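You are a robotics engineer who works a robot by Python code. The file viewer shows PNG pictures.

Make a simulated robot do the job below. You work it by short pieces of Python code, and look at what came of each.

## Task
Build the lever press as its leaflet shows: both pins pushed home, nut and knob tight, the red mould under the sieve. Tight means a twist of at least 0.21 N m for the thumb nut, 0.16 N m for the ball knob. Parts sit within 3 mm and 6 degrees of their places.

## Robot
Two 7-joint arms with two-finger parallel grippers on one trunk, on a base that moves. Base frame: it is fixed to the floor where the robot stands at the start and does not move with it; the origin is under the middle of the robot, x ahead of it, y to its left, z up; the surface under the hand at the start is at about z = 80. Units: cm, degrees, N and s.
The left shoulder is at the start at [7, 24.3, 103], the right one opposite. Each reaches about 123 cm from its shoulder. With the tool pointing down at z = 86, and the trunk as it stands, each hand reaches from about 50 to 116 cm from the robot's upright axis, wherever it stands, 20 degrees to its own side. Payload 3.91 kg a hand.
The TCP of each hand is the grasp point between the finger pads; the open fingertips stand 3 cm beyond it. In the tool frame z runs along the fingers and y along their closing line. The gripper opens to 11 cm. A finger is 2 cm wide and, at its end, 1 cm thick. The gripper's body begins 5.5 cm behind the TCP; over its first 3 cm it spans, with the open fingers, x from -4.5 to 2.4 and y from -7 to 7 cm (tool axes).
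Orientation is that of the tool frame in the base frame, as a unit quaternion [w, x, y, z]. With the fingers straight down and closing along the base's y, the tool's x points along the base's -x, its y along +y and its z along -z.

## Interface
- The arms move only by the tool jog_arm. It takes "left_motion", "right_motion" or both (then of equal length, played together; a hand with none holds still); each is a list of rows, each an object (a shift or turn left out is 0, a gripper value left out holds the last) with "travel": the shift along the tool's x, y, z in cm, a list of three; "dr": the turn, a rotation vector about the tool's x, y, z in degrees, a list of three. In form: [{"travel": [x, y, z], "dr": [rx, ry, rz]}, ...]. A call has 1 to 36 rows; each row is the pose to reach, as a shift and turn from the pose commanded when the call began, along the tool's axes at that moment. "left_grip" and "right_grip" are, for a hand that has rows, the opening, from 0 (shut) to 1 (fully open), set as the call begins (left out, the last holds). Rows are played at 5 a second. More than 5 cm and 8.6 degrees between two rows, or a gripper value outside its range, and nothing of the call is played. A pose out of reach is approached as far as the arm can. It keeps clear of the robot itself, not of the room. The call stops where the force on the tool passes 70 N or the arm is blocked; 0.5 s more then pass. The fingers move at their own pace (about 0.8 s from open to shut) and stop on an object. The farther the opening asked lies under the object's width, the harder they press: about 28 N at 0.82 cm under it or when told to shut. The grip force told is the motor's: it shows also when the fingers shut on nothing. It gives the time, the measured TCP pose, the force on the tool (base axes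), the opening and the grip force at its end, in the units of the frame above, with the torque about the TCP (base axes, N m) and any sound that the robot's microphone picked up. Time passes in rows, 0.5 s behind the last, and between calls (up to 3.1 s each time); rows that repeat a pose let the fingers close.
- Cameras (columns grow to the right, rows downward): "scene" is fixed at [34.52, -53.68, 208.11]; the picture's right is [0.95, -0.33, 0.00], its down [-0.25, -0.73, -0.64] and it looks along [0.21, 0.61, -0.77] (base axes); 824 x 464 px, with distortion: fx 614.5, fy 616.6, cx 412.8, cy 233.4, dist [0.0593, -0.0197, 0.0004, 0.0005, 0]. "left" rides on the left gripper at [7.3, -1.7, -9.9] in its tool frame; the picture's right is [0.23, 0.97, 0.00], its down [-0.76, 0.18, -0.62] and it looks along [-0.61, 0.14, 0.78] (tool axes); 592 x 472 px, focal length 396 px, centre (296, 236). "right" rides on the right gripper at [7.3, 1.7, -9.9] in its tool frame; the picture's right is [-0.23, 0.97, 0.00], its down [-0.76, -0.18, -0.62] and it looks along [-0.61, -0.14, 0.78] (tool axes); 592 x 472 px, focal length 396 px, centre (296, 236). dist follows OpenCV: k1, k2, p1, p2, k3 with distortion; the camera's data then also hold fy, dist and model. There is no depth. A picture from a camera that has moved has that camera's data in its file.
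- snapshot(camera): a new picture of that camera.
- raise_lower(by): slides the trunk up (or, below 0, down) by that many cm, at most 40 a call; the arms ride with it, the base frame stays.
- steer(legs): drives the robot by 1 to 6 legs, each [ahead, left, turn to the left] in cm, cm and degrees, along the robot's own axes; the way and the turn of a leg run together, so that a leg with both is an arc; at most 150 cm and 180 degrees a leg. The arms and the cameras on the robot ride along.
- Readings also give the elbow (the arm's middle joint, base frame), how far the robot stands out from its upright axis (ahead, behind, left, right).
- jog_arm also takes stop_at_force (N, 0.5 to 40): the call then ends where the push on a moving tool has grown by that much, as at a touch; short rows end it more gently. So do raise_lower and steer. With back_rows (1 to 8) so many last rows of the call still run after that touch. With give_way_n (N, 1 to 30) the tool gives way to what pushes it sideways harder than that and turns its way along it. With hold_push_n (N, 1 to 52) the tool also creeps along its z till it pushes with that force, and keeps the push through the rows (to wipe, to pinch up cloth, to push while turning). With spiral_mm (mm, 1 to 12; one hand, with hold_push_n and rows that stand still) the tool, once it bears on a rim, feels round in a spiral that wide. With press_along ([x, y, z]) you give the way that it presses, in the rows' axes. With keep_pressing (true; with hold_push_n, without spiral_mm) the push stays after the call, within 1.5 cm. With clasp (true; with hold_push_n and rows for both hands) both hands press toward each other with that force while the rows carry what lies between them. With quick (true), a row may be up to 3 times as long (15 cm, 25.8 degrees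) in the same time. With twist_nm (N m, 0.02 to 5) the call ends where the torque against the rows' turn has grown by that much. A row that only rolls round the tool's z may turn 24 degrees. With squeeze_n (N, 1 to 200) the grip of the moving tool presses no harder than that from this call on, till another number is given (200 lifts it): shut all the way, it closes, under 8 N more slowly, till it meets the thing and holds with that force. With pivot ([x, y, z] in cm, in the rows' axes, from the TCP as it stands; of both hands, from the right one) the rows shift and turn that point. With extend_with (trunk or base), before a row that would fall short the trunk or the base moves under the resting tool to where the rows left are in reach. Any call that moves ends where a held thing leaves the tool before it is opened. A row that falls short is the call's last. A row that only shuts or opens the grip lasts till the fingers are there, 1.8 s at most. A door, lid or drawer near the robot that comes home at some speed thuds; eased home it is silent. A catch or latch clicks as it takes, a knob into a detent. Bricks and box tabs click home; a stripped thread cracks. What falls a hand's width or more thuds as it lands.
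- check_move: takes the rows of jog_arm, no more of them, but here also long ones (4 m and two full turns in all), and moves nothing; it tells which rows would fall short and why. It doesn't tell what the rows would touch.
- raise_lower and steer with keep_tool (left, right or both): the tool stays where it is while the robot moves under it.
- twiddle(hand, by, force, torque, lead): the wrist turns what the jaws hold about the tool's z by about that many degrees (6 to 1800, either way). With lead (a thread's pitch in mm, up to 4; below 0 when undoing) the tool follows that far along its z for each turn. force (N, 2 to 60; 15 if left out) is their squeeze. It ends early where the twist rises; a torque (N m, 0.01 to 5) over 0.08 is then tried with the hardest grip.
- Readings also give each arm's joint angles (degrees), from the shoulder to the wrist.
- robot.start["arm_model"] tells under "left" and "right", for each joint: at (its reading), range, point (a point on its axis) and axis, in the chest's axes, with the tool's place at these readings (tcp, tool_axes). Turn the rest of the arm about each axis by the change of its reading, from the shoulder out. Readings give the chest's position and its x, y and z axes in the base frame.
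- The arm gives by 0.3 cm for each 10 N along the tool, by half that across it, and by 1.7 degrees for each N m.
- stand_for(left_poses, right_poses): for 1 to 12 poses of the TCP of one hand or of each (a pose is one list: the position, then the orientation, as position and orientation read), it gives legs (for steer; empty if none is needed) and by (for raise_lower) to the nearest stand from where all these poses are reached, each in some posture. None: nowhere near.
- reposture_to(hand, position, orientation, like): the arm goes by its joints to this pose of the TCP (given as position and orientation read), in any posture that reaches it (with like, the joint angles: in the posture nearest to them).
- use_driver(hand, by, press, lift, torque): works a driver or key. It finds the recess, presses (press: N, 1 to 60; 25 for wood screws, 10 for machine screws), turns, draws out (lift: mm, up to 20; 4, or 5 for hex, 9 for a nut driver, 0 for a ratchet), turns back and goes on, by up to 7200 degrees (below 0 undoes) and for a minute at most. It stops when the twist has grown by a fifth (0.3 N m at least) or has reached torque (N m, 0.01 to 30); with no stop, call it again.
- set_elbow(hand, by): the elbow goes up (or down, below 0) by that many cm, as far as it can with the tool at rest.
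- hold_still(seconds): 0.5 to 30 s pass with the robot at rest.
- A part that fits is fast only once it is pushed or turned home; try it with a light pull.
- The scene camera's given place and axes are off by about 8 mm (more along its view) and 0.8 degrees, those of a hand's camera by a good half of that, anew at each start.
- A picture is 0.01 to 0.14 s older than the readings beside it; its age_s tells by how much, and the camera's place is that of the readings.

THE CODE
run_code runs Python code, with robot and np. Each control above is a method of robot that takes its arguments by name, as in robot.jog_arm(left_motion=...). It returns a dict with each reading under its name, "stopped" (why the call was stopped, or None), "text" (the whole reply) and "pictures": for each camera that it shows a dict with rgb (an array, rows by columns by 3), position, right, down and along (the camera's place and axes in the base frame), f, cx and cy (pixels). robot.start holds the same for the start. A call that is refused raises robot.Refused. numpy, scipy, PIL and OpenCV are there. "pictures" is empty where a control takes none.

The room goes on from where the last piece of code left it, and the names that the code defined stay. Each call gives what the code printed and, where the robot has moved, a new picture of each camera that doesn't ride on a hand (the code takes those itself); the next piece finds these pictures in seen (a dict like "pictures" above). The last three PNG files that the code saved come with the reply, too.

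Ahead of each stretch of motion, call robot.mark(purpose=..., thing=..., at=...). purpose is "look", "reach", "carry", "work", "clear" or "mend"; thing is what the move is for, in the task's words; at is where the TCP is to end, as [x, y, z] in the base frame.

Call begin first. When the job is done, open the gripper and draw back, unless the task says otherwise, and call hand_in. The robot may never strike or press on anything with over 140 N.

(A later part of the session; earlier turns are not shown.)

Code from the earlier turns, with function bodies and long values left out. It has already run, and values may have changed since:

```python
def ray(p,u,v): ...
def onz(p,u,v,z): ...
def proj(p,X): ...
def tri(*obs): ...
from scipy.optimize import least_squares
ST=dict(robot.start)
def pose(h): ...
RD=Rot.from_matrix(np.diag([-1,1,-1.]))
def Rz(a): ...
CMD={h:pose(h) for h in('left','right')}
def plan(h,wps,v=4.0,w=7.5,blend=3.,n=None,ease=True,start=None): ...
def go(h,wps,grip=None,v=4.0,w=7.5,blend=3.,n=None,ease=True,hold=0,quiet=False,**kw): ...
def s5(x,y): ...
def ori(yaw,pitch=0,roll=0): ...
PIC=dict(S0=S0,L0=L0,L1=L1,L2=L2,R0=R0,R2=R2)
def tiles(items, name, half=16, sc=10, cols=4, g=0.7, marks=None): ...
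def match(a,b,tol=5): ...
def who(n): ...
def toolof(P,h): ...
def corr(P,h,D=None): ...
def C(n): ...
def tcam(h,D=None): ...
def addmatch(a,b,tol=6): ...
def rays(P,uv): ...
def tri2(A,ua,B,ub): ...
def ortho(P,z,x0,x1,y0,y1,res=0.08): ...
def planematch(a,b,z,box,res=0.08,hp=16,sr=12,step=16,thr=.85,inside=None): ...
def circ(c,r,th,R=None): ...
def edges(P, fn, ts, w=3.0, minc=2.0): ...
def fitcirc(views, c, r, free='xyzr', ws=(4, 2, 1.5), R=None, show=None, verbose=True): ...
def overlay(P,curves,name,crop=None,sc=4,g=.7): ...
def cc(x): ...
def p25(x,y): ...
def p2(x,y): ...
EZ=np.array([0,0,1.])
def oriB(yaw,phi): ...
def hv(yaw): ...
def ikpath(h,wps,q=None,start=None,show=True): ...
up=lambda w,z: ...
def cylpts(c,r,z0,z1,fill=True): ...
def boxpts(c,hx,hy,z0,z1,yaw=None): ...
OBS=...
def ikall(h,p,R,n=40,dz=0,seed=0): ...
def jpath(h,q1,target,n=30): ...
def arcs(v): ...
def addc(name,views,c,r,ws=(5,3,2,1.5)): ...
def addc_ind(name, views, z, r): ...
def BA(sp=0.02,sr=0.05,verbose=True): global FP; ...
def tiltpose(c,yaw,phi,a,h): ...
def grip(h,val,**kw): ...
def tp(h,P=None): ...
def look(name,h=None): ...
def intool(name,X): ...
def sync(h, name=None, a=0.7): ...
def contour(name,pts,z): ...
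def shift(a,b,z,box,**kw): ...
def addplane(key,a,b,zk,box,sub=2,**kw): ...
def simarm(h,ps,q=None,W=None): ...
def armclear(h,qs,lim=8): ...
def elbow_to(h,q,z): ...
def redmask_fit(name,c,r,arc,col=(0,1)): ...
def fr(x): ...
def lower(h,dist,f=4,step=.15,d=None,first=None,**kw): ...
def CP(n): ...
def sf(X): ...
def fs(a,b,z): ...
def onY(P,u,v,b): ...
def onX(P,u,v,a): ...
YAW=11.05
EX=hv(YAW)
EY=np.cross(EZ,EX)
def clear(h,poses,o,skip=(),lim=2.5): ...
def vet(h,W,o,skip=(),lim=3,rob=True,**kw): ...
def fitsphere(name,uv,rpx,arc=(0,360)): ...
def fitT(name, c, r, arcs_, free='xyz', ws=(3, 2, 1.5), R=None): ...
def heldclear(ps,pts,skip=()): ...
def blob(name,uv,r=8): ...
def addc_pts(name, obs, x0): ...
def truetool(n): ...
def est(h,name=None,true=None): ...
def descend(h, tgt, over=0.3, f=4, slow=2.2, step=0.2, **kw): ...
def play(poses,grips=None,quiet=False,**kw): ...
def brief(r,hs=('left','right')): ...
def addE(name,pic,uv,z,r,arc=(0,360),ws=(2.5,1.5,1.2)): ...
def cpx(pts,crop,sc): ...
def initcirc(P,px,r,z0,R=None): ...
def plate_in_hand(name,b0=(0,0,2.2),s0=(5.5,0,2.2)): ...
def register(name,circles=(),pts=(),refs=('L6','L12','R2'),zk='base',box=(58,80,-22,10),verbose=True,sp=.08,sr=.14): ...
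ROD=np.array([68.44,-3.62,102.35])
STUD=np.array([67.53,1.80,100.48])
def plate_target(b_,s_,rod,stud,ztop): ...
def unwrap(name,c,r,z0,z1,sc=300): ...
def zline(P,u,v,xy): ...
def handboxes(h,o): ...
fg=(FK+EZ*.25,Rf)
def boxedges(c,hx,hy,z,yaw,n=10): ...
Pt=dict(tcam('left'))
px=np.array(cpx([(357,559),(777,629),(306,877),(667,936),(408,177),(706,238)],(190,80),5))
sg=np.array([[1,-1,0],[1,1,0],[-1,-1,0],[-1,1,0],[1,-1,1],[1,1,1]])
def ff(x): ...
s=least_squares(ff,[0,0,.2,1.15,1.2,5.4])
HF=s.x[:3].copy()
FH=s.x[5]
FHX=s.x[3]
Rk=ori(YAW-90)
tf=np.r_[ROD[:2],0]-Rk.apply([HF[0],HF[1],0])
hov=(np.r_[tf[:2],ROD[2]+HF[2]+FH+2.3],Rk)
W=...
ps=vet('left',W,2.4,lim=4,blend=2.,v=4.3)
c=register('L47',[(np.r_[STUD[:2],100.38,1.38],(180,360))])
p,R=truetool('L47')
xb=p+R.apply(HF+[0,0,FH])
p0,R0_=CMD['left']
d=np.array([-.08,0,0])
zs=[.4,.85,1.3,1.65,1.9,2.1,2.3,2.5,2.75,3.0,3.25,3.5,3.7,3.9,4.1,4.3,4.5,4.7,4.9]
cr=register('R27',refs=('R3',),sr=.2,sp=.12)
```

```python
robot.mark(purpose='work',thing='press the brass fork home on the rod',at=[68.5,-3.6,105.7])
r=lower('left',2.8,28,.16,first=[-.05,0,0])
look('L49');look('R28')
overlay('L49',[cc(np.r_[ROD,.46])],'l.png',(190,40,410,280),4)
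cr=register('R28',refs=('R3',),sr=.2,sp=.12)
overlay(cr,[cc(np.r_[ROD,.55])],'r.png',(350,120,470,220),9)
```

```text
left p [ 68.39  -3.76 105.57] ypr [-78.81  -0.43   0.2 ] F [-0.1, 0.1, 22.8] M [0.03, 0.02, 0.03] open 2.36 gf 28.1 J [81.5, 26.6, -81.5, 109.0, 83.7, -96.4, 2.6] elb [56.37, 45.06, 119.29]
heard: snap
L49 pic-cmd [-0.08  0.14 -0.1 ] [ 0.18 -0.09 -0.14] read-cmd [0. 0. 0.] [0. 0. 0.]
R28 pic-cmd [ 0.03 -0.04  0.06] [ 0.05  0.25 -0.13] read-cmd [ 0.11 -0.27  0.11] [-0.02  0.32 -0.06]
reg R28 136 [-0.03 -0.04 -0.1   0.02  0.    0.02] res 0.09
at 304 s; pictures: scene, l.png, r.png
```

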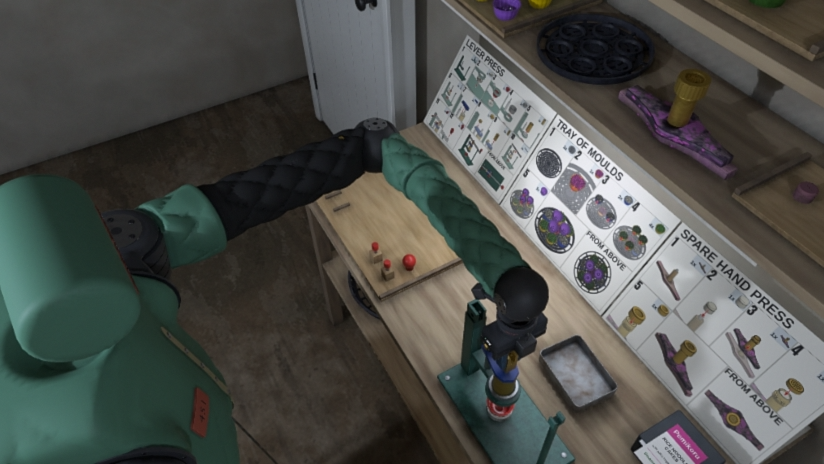

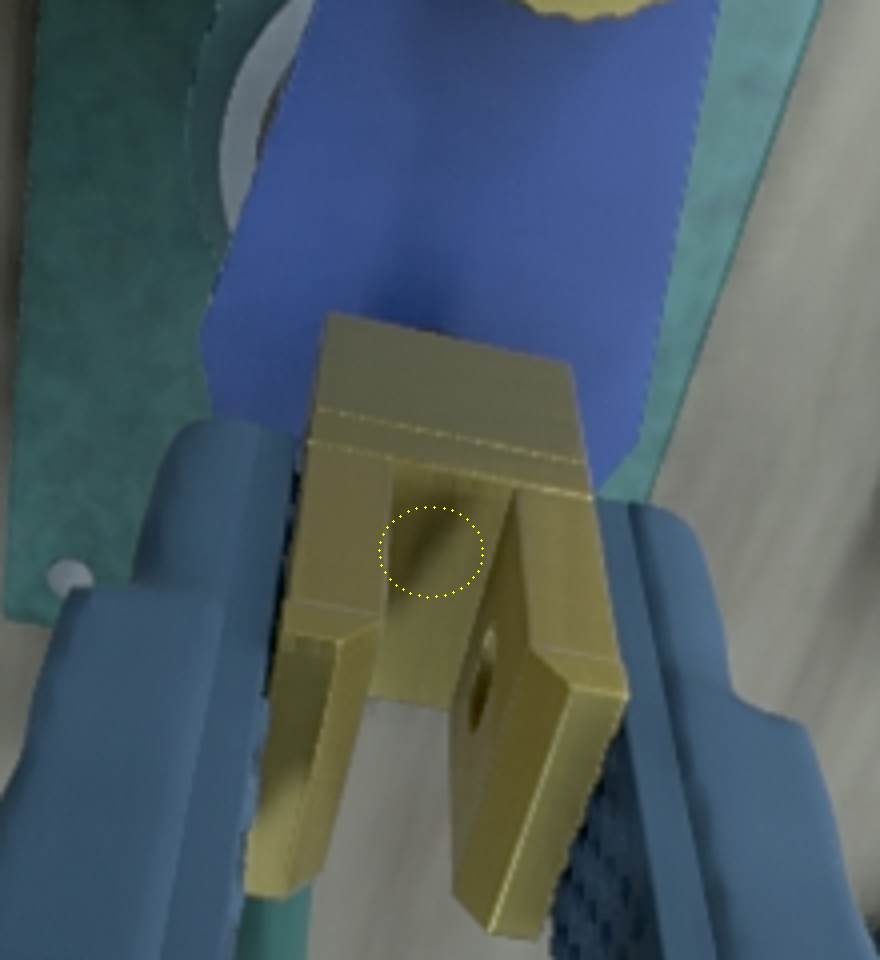

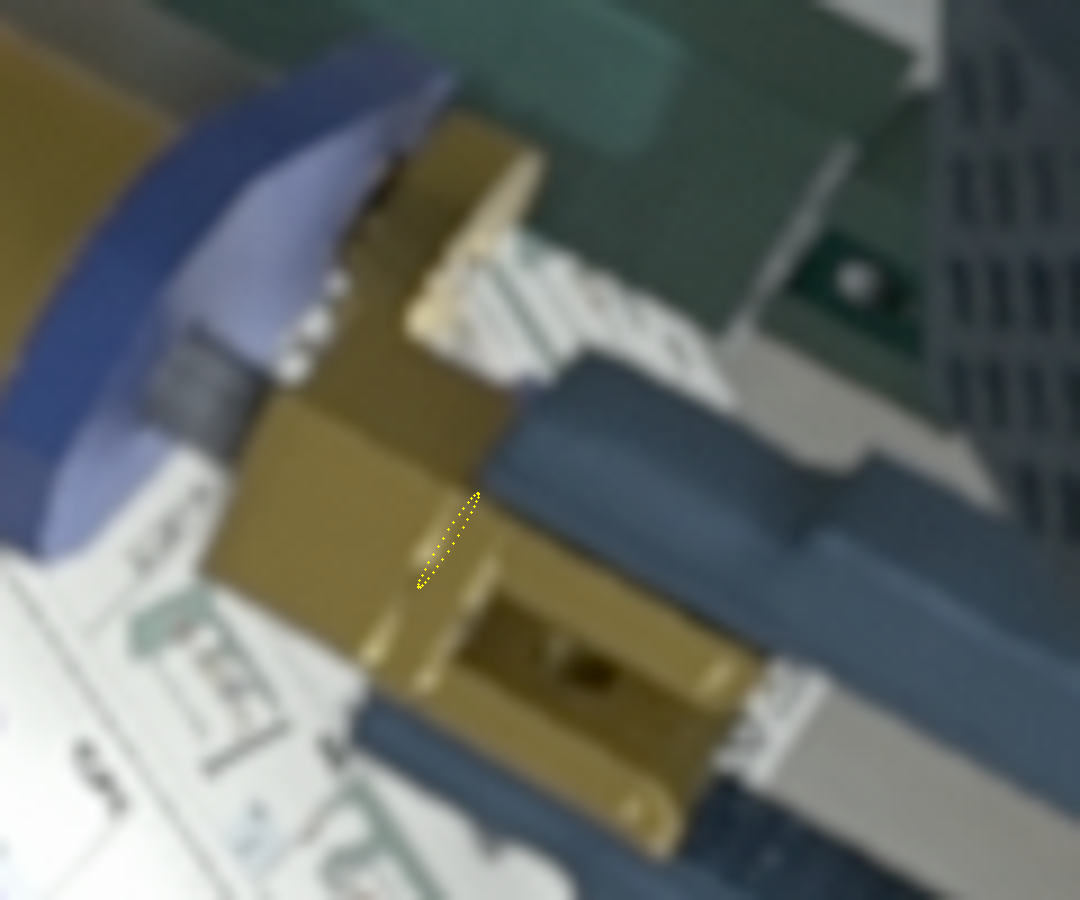

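```python
CMD['left']=(np.array([68.28,-3.59,104.41]),Rk);p0,R0_=CMD['left']
robot.mark(purpose='clear',thing='brass fork',at=[68.4,-3.6,111.5])
r=play({'left':[(p0+EZ*z,R0_) for z in(.45,.85,1.08)]})
p0,R0_=CMD['left']
r=play({'left':[CMD['left']]*2+plan('left',[(p0+EZ*6,R0_)],v=3,ease=False)},{'left':.38})
look('L50');look('R29')
c=register('L50',[(np.r_[STUD[:2],100.38,1.38],(180,360))])
overlay(c,[boxedges(ROD,1.17,1.18,105.7,YAW)],'l.png',(190,0,410,260),4)
overlay(CP('L10'),[np.zeros((1,3))],'a.png',(470,190,592,320),8)
overlay(CP('L2'),[np.zeros((1,3))],'b.png',(240,195,400,250),9)
```

```text
left p [ 68.42  -3.74 105.58] ypr [-78.97  -0.23  -0.1 ] F [-0.1, -0.3, -1.7] M [-0.03, -0.04, -0.02] open 2.38 gf 28.1 J [81.5, 26.6, -81.4, 109.2, 83.9, -96.6, 2.7] elb [56.41, 45.17, 119.42]
left p [ 68.47  -3.66 111.3 ] ypr [-78.97  -0.06  -0.25] F [0.1, -0.6, -0.4] M [0.0, 0.01, 0.03] open 4.21 gf 0.0 J [84.9, 26.1, -78.8, 108.9, 88.1, -99.6, 3.3] elb [57.11, 44.58, 122.75]
L50 pic-cmd [ 0.15 -0.13 -0.02] [-0.19 -0.04 -0.07] read-cmd [ 0.19 -0.07 -0.19] [-0.1   0.23 -0.02]
R29 pic-cmd [ 0.11 -0.01  0.05] [ 0.03  0.28 -0.12] read-cmd [ 0.18 -0.24  0.11] [-0.02  0.32 -0.06]
reg L50 70 [ 0.04 -0.04 -0.01  0.1  -0.04 -0.04] res 0.09
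at 307 s; pictures: scene, l.png, a.png, b.png
```

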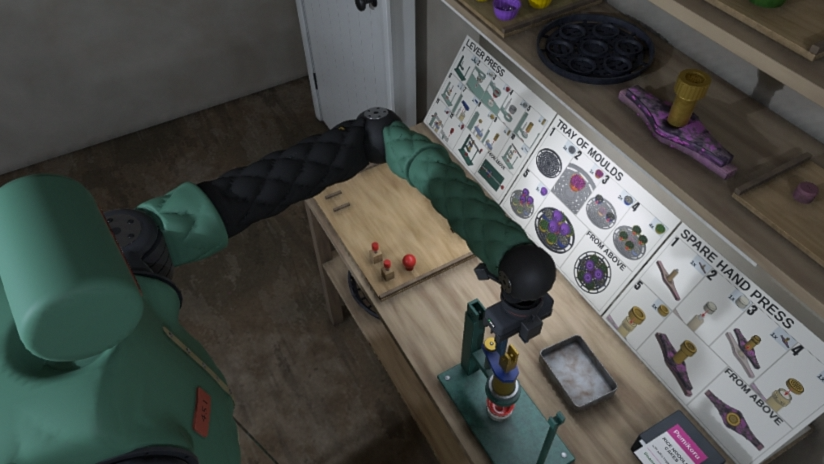

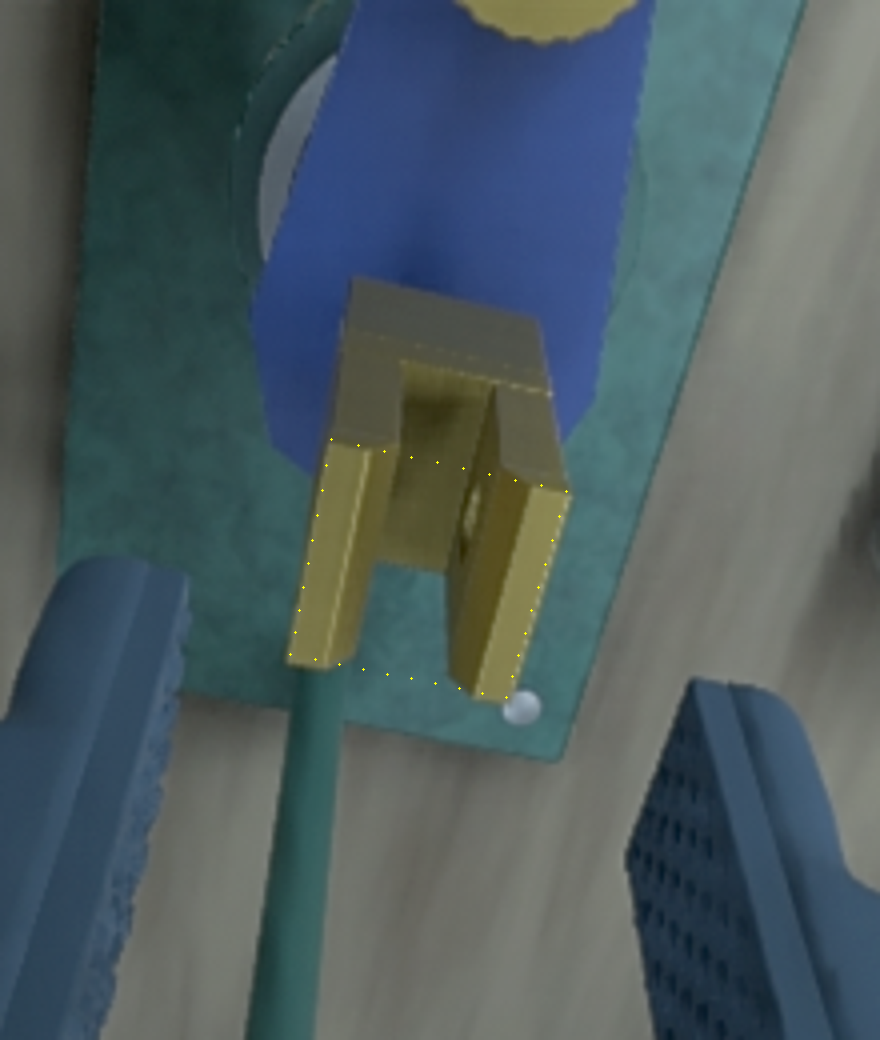

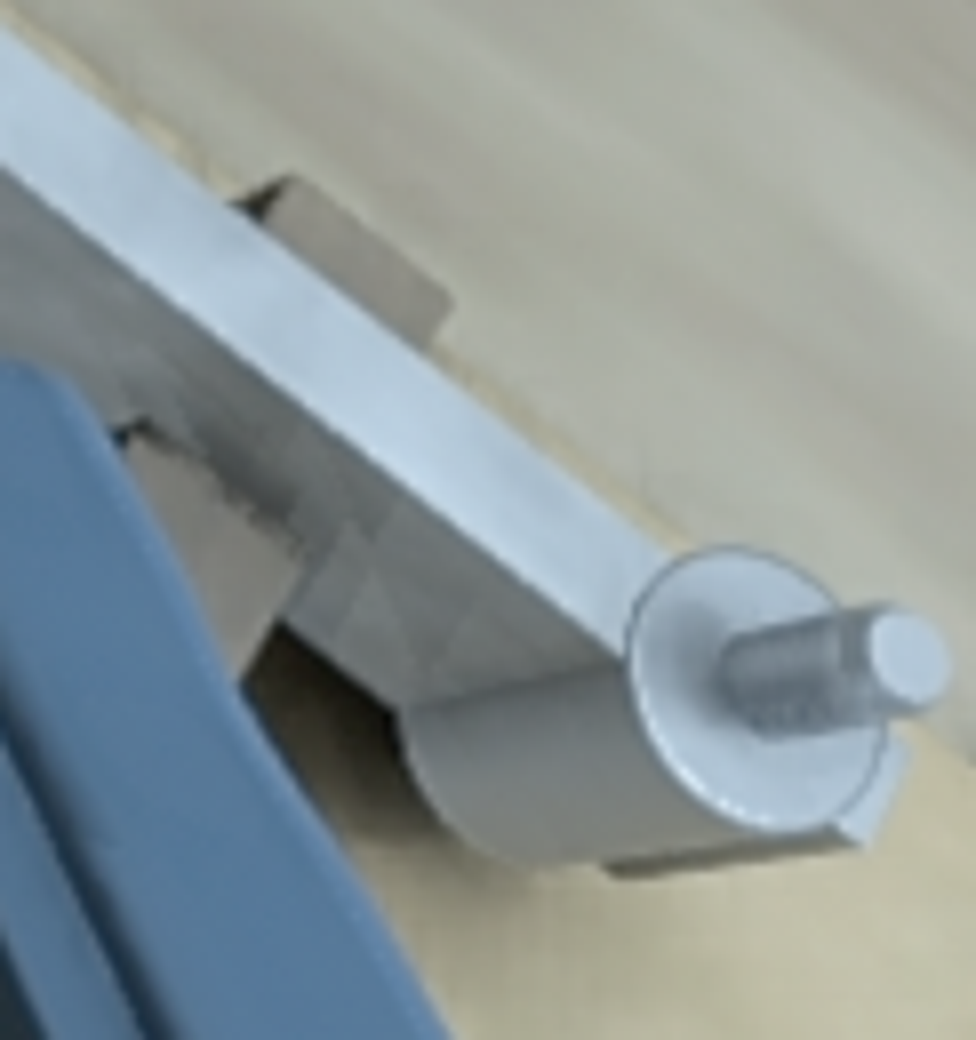

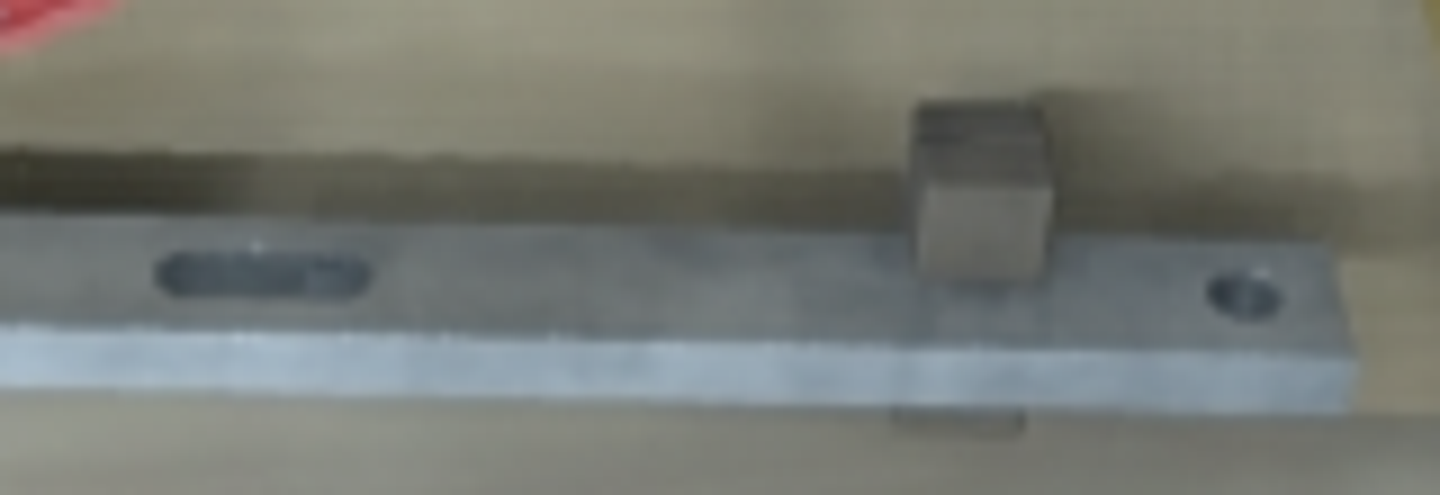

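```python
a2=lambda q:(CP('L2'),*cpx([q],(240,195),9)[0]);a0=lambda q:(CP('L0'),*cpx([q],(330,50),5)[0]);a0b=lambda q:(CP('L0'),*cpx([q],(150,50),5)[0]);a10=lambda q:(CP('L10'),*cpx([q],(470,190),8)[0])
LV={}
for k,o in dict(topnear=[a2((1358,357)),a0((523,1058))],topfar=[a2((1347,414)),a0((521,1082))],hole=[a2((1244,297)),a0((473,1033))],
   slot=[a2((264,275)),a0((65,1026)),(CP('L10'),*p25(737,215)),(CP('L25'),*p25(1169,701))],boss=[a10((757,688)),a0b((313,1050))],tip=[a10((908,660)),a0b((310,1079))]).items():
    X,e=tri(*o);LV[k]=X;print(k,X,e)
for z in(84.1,84.3,84.5):
    A=onz(CP('L10'),*p25(516,0),z);Bq=onz(*a10((625,657)),z);A2=onz(CP('L10'),*p25(568,0),z);B2=onz(*a10((672,552)),z);Cq=onz(*a2((1358,357)),z);D=onz(*a2((1347,414)),z)
    print(z,A,Bq,A2,B2,Cq,D,np.degrees(np.arctan2(*(A-Bq)[[1,0]])),onz(*a10((862,848)),z),onz(*a10((908,750)),z))
c=CP('L40');h6=lambda q:cpx([q],(360,0),6)[0]
print('post hole front',sf(onX(c,*h6((437,401)),-1.2)),sf(onX(c,*h6((340,440)),-1.2)),sf(onX(c,*h6((535,352)),-1.2)),'inner far',sf(onX(c,*h6((563,697)),.55)))
print('back wall',[sf(onz(c,*h6(q),106)) for q in((885,425),(985,738),(1040,240),(1168,712))])
```

```text
topnear [73.33 75.4  83.28] [0.01, 0.01]
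topfar [73.53 75.18 84.15] [0.02, 0.02]
hole [73.37 74.1  82.44] [0.01, 0.01]
slot [75.52 62.34 82.67] [0.02, 0.04, 0.03, 0.03]
boss [79.69 44.   83.68] [0.02, 0.02]
tip [79.39 44.14 85.19] [0.03, 0.03]
84.1 [74.05 68.82 84.1 ] [78.72 44.99 84.1 ] [75.06 68.23 84.1 ] [79.6  45.22 84.1 ] [72.72 75.   84.1 ] [73.59 75.2  84.1 ] 101.07250376089995 [79.09 42.99 84.1 ] [79.93 43.17 84.1 ]
84.3 [73.94 68.65 84.3 ] [78.55 45.08 84.3 ] [74.93 68.07 84.3 ] [79.42 45.31 84.3 ] [72.57 74.9  84.3 ] [73.43 75.11 84.3 ] 101.07250376089998 [78.92 43.1  84.3 ] [79.75 43.28 84.3 ]
84.5 [73.82 68.49 84.5 ] [78.38 45.17 84.5 ] [74.8  67.91 84.5 ] [79.24 45.4  84.5 ] [72.42 74.81 84.5 ] [73.28 75.01 84.5 ] 101.07250376089995 [78.75 43.22 84.5 ] [79.57 43.39 84.5 ]
post hole front [ -1.2   10.98 104.24] [ -1.2   10.55 104.03] [ -1.2   11.42 104.34] inner far [  0.55  11.   104.16]
back wall [array([ -0.85,  12.23, 106.  ]), array([  0.71,  12.25, 106.  ]), array([ -1.22,  12.91, 106.  ]), array([  1.02,  12.93, 106.  ])]
at 307 s; pictures: none, as the robot has not moved
```

```python
OBS['fork']=boxpts(ROD,1.18,1.18,100.25,105.7)
LEND=np.array([73.46,75.28,83.7]);lg=(LEND-EY*17.5+EZ*1.1,Rk);lpre=up(lg,5.5);print(lg[0])
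OBS['lever']=boxpts(LEND-EY*16.5,.45,16.5,81.6,83.7)
p0,R0_=CMD['left']
W=[(np.array([72,6,112.5]),Rk),(np.array([76,30,105.]),Rk),(lpre[0]+EZ*3+[0,-2,0],Rk),lpre]
ps=vet('left',W,4.2,lim=3,v=4.5,blend=2,rob=False)
robot.mark(purpose='reach',thing='lever',at=[float(a) for a in lg[0]])
r=go('left',W,v=4.5,blend=2)
look('L51')
overlay('L51',[boxedges(LEND-EY*16.5,.45,16.5,83.7,YAW,60)],'l.png',(100,0,500,340),3)
```

```text
[76.81 58.1  84.8 ]
clear 18 {'post': (2.96, 'f-t', 3)}
arm {} end q [ 70.  69. -81.  91.  83. -80. -57.] elbow [ 29.  73. 119.]
left p [77.15 57.93 90.4 ] ypr [-78.88   0.02  -0.16] F [-0.5, 0.2, 0.0] M [0.01, 0.02, -0.03] open 4.21 gf 0.1 J [69.6, 67.9, -80.7, 90.1, 82.1, -80.1, -56.7] elb [29.59, 72.97, 118.84]
L51 pic-cmd [ 0.23 -0.15  0.03] [-0.08 -0.01 -0.15] read-cmd [ 0.34 -0.17  0.1 ] [-0.02  0.16  0.07]
at 312 s; pictures: scene, l.png
```

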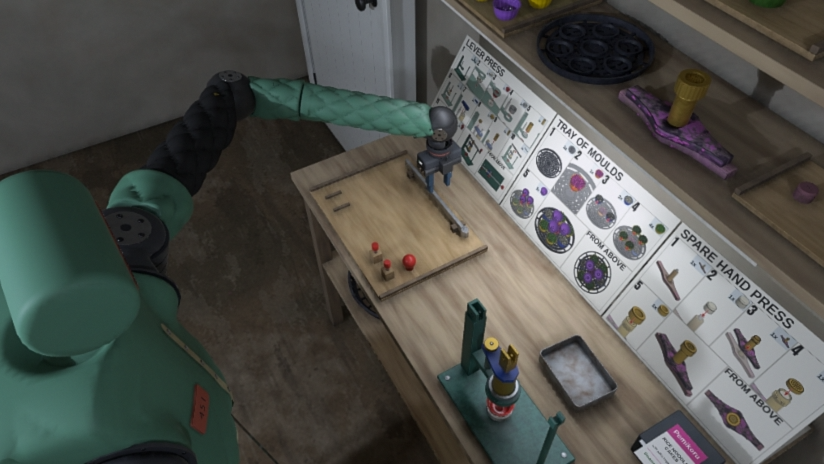

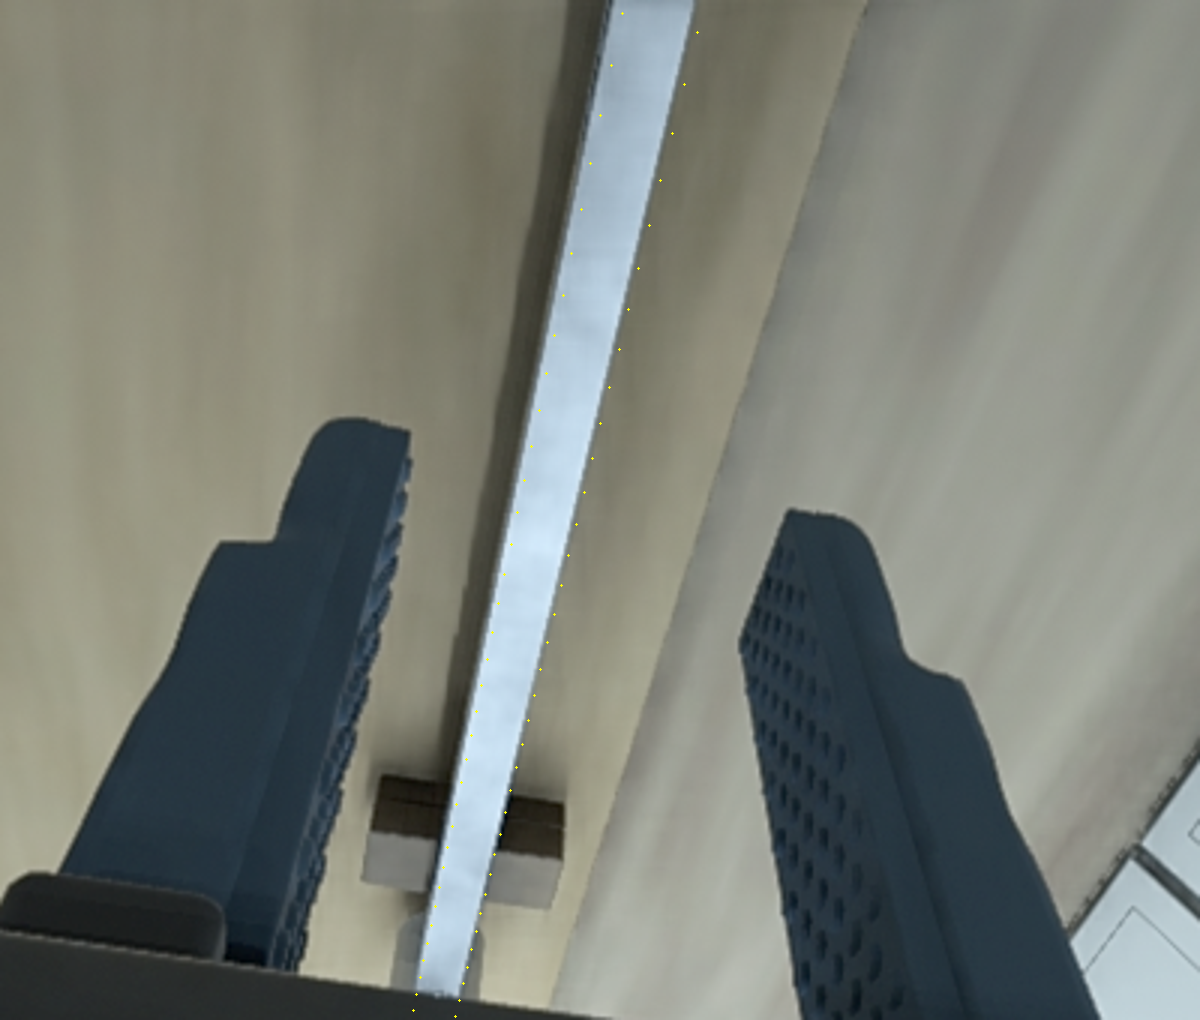

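```python
def fitbar(x0,views,ws=(4,2,1.5)):
    x=np.array(x0,float) # a (X' of centre at b=62), z, yaw, half width
    def ln(x,s): 
        ex=hv(x[2]);ey=np.cross(EZ,ex);c=fs(x[0],62,x[1])+ex*s*x[3];return lambda t:c+np.asarray(t)[:,None]*ey
    for w in ws:
        E=[(P,s)+edges(P,ln(x,s),np.arange(*rg,.5),w) for P,rg in views for s in(-1,1)]
        f=lambda x:np.concatenate([((proj(P,ln(x,s)(t))-e)*n).sum(1) for P,s,e,n,t in E])
        r=least_squares(f,x,loss='cauchy',f_scale=.4);x=r.x
    print(x,np.median(abs(r.fun)));return x
print(sf(LEND),sf(lg[0]))
addplane('t51_10','L10','L51','tray',(66,80,46,70),res=.06,step=12,thr=.75)
c51=register('L51',refs=('L10','L2','L0'),zk='tray',box=(64,80,44,70))
xb=fitbar([sf(LEND)[0]-.1,83.8,YAW,.45],[(c51,(-10,2)),(CP('L10'),(-3,8)),(CP('L10'),(-14,-11)),(CP('L2'),(-9,14))])
zt=xb[1]
e1_=[sf(onz(*a2(q),zt)) for q in((1358,357),(1347,414))]+[sf(onz(*a0(q),zt)) for q in((523,1058),(521,1082))];print(e1_)
an=xb[0]-xb[3]
for nm,o in dict(hole=a2((1244,297)),bot=a2((1333,243)),top=a2((1358,357)),s1=a2((153,273)),s2=a2((375,277)),s10a=(CP('L10'),*p25(694,180)),s10b=(CP('L10'),*p25(780,250)),bot10=a10((400,712))).items(): print(nm,sf(onX(*o,an)))
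print('boss',sf(onz(*a10((757,688)),zt+.05)),'end',sf(onz(*a10((862,848)),zt)))
```

```text
[19.89 76.46 83.7 ] [19.89 58.96 84.8 ]
t51_10 few
reg L51 26 [ 0.03 -0.06 -0.03  0.08  0.03  0.04] res 0.25
[19.8  83.86 11.24  0.45] 0.07243562909074551
[array([19.31, 76.41, 83.86]), array([20.21, 76.44, 83.86]), array([19.25, 76.32, 83.86]), array([20.18, 76.49, 83.86])]
hole [19.34 75.23 82.75]
bot [19.34 76.5  81.65]
top [19.34 76.42 83.83]
s1 [19.34 62.03 82.77]
s2 [19.34 64.71 82.75]
s10a [19.34 64.68 82.82]
s10b [19.34 62.04 82.78]
bot10 [19.34 45.62 81.76]
boss [19.86 44.71 83.91] end [19.41 43.53 83.86]
at 312 s; pictures: none, as the robot has not moved
```

```python
CMD['left']=est('left','L51',truetool('L51'))
Rl_=ori(xb[2]-90);lg=(fs(xb[0]+(62-58.96)*np.radians(xb[2]-YAW),58.96,84.8),Rl_)
r=go('left',[lg],v=2.2,stop_at_force=5)
if not r['stopped']: r=grip('left',0,squeeze_n=200)
look('L52')
c52=register('L52',refs=('L51','L10','L2'),zk='tray',box=(64,80,44,70));p,R=truetool('L52');print('grip at',sf(p),sf(pose('left')[0]),sf(CMD['left'][0]))
def bar_in_hand(name,z=.95):
    P=dict(tcam('left'));P['rgb']=PIC[name]['rgb'];x=np.array([0.,0.,.45]);zz=z
    ln=lambda x,s:(lambda t:np.c_[t,x[0]+np.asarray(t)*x[1]+s*x[2],zz+0*np.asarray(t)])
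    for w in(5,2,1.5):
        E=[(s,)+edges(P,ln(x,s),np.r_[np.arange(1.3,5.6,.2),np.arange(-4,-1.5,.2)],w) for s in(-1,1)]
        x=least_squares(lambda x:np.concatenate([((proj(P,ln(x,s)(t))-e)*n).sum(1) for s,e,n,t in E]),x,loss='cauchy',f_scale=.4).x
    print(name,'bar y0 %.3f slope %.2f deg half %.3f'%(x[0],np.degrees(x[1]),x[2]));return x,P,[ln(x,s)(np.arange(-5,6,.3)) for s in(-1,1)]
xh_,Pt,cv_=bar_in_hand('L52');overlay(Pt,cv_,'l.png',(180,0,420,340),3)
```

```text
left p [76.47 58.26 84.89] ypr [-78.39  -0.07  -0.09] F [-0.6, -0.1, 0.0] M [0.01, -0.01, 0.03] open 4.21 gf 0.0 J [65.7, 67.0, -81.2, 88.5, 80.8, -75.9, -56.5] elb [29.75, 72.72, 117.18]
left p [76.49 58.21 84.89] ypr [-78.48  -0.07  -0.09] F [-0.2, -1.1, -0.4] M [-0.11, -0.05, -0.11] open 0.91 gf 27.6 J [65.7, 67.0, -81.2, 88.4, 80.8, -76.0, -56.7] elb [29.54, 72.64, 116.88]
L52 pic-cmd [-0.2   0.08 -0.07] [-0.15  0.04  0.11] read-cmd [-0.24  0.13  0.09] [-0.09  0.07  0.28]
reg L52 28 [ 0.19  0.07 -0.08 -0.08  0.01  0.02] res 0.16
grip at [19.81 59.11 84.84] [19.6  59.13 84.89] [19.81 58.96 84.8 ]
L52 bar y0 0.007 slope 0.03 deg half 0.447
at 315 s; pictures: scene, l.png
```

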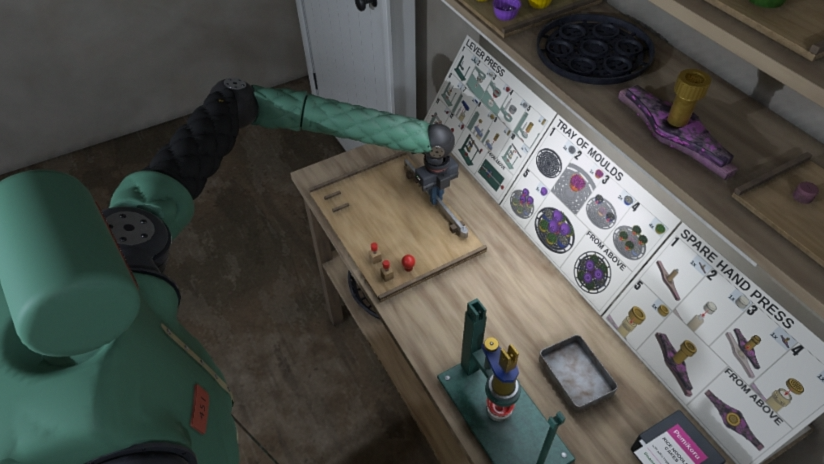

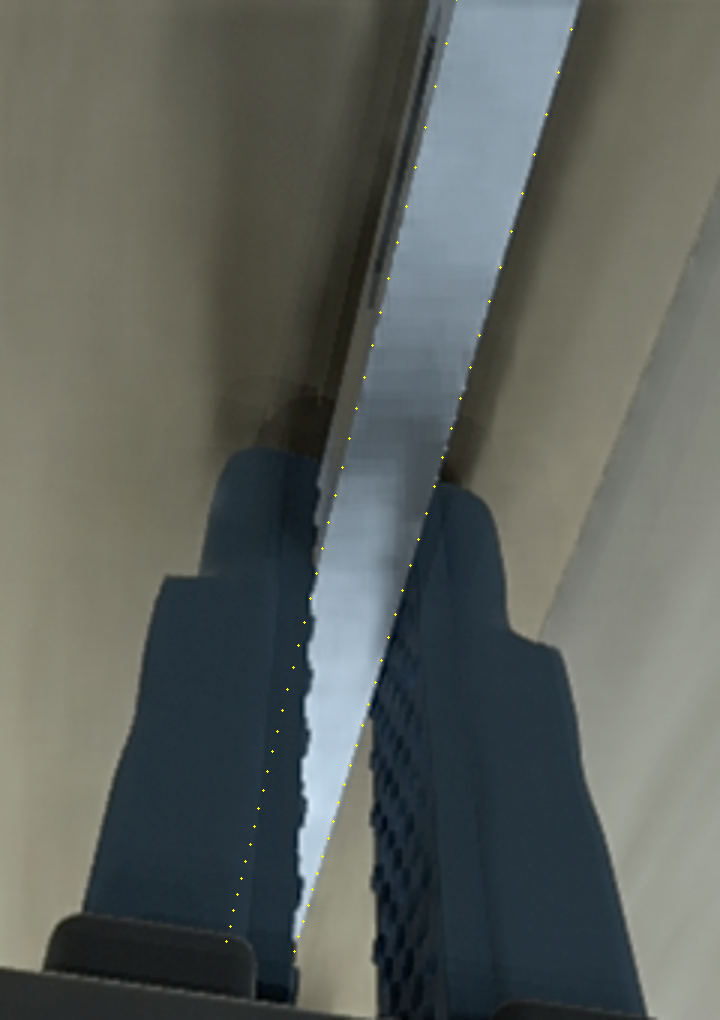

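```python
del OBS['lever']
LX=76.44-59.11
pr_,Rr_=pose('right');OBS['rhand']=np.concatenate([pr_+Rr_.apply(np.stack(np.meshgrid(*[np.linspace(a[i],b[i],5) for i in range(3)]),-1).reshape(-1,3)) for a,b in handboxes('right',11).values()])
LVP=np.array([[x,y,z] for x in np.arange(LX-33,LX+.1,.5) for y in(-.45,.45) for z in(1,3.15)])
hov=(fs(-.04,12.24-.3-LX,110.3),Rk)
CMD['left']=(CMD['left'][0]+[-.1,.1,0],Rz(.15)*CMD['left'][1]);p0,R0_=CMD['left']
W=[(p0+EZ*8,R0_),(fs(15,42,104),Rk),(fs(7,16,112),Rk),(hov[0]+EZ*2.5+EY*2+EX*.6,Rk),hov]
ps=vet('left',W,.9,lim=4,v=3.6,blend=3);heldclear(ps,LVP,('table',))
```

```text
clear 25 {'floor': (2.4, 'f+t', 0), 'post': (3.78, 'f-t', 18), 'fork': (3.54, 'f-t', 23)}
arm {} end q [  84.   20.  -79.  104.   87. -100.    4.] elbow [ 59.  39. 122.]
every row is in reach
held {'post': (np.float64(1.08), 24), 'rest': (np.float64(2.67), 24), 'fork': (np.float64(1.45), 24)}
at 315 s; pictures: scene
```

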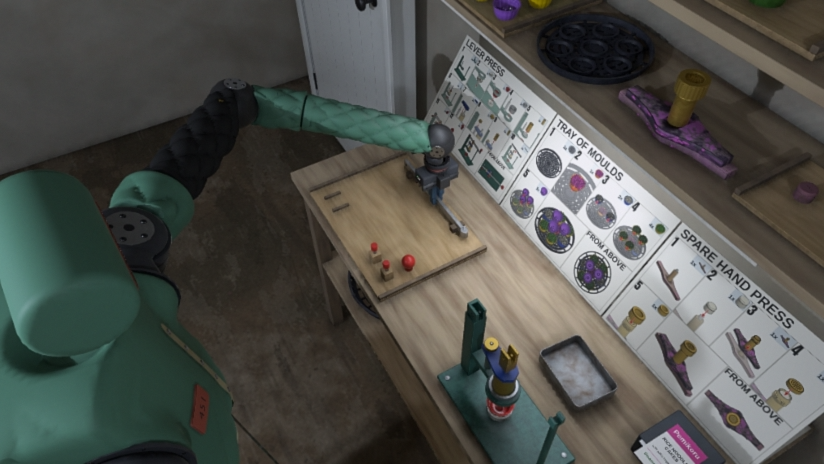

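```python
hov=(fs(-.04,12.24-.3-LX,110.6),Rk)
robot.mark(purpose='carry',thing='lever into post, fork and rest',at=[float(a) for a in fs(-.04,12.24-LX,106.2)])
r=go('left',[(p0+EZ*4.5,R0_)],v=2.5)
xh_,Pt,cv_=bar_in_hand(look('L53') and 'L53')
if np.linalg.norm(ST['left_moment'])<.14:
    W=[(p0+EZ*8,R0_),(fs(15,42,104),Rk),(fs(7,16,112.5),Rk),(hov[0]+EZ*2.5+EY*2+EX*.6,Rk),hov]
    r=go('left',W,v=3.6,blend=3)
    look('L54');look('R30')
    xh_,Pt,cv_=bar_in_hand('L54')
    c=register('L54');p,R=truetool('L54');print(sf(p),(R*RD.inv()).as_euler('ZYX',degrees=True),sf(p+R.apply([LX,0,3.15])),sf(p+R.apply([-9,0,3.15])))
    bar=lambda p,R:p+R.apply(np.array([[x,y,z] for x in np.arange(LX-32.94,LX+.1,.61) for y in(-.45,) for z in(.97,3.15)]))
    overlay(c,[boxedges(ROD,1.17,1.18,105.7,YAW),bar(p,R)],'l.png',(150,0,450,340),3)
    cr=register('R30',refs=('R3',),sr=.2,sp=.12)
    overlay(cr,[bar(p,R),boxedges(ROD,1.17,1.18,105.7,YAW)],'r.png',(290,110,510,320),5)
```

```text
left p [76.58 58.06 89.33] ypr [-78.39  -0.04  -0.41] F [0.5, -0.6, -5.0] M [0.06, 0.03, 0.0] open 0.91 gf 27.7 J [69.6, 68.4, -81.6, 90.6, 82.3, -79.4, -56.0] elb [29.01, 73.4, 118.79]
L53 pic-cmd [-0.14 -0.09 -0.14] [-0.12  0.24  0.11] read-cmd [-0.05 -0.12  0.03] [-0.12  0.4   0.22]
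L53 bar y0 0.017 slope -0.12 deg half 0.442
left p [ 69.54  -8.92 110.69] ypr [-78.8   -0.18   0.15] F [0.2, -0.1, -4.7] M [0.03, 0.02, 0.04] open 0.91 gf 27.6 J [85.1, 20.7, -79.9, 104.5, 86.9, -99.0, 4.4] elb [58.76, 39.93, 122.71]
L54 pic-cmd [-0.18 -0.11  0.03] [-0.04 -0.36  0.06] read-cmd [-0.04 -0.04  0.09] [-0.15 -0.18  0.15]
R30 pic-cmd [ 0.07 -0.04  0.05] [ 0.03  0.27 -0.13] read-cmd [-0.   -0.14  0.15] [ 0.01  0.22 -0.11]
L54 bar y0 0.011 slope 0.00 deg half 0.454
reg L54 154 [ 0.   -0.04 -0.03  0.12  0.    0.01] res 0.06
[ -0.25  -5.39 110.62] [-78.9    0.01   0.32] [ -0.24  11.94 107.47] [ -0.22 -14.39 107.47]
reg R30 136 [-0.03 -0.03 -0.1   0.03 -0.01  0.02] res 0.09
at 322 s; pictures: scene, l.png, r.png
```

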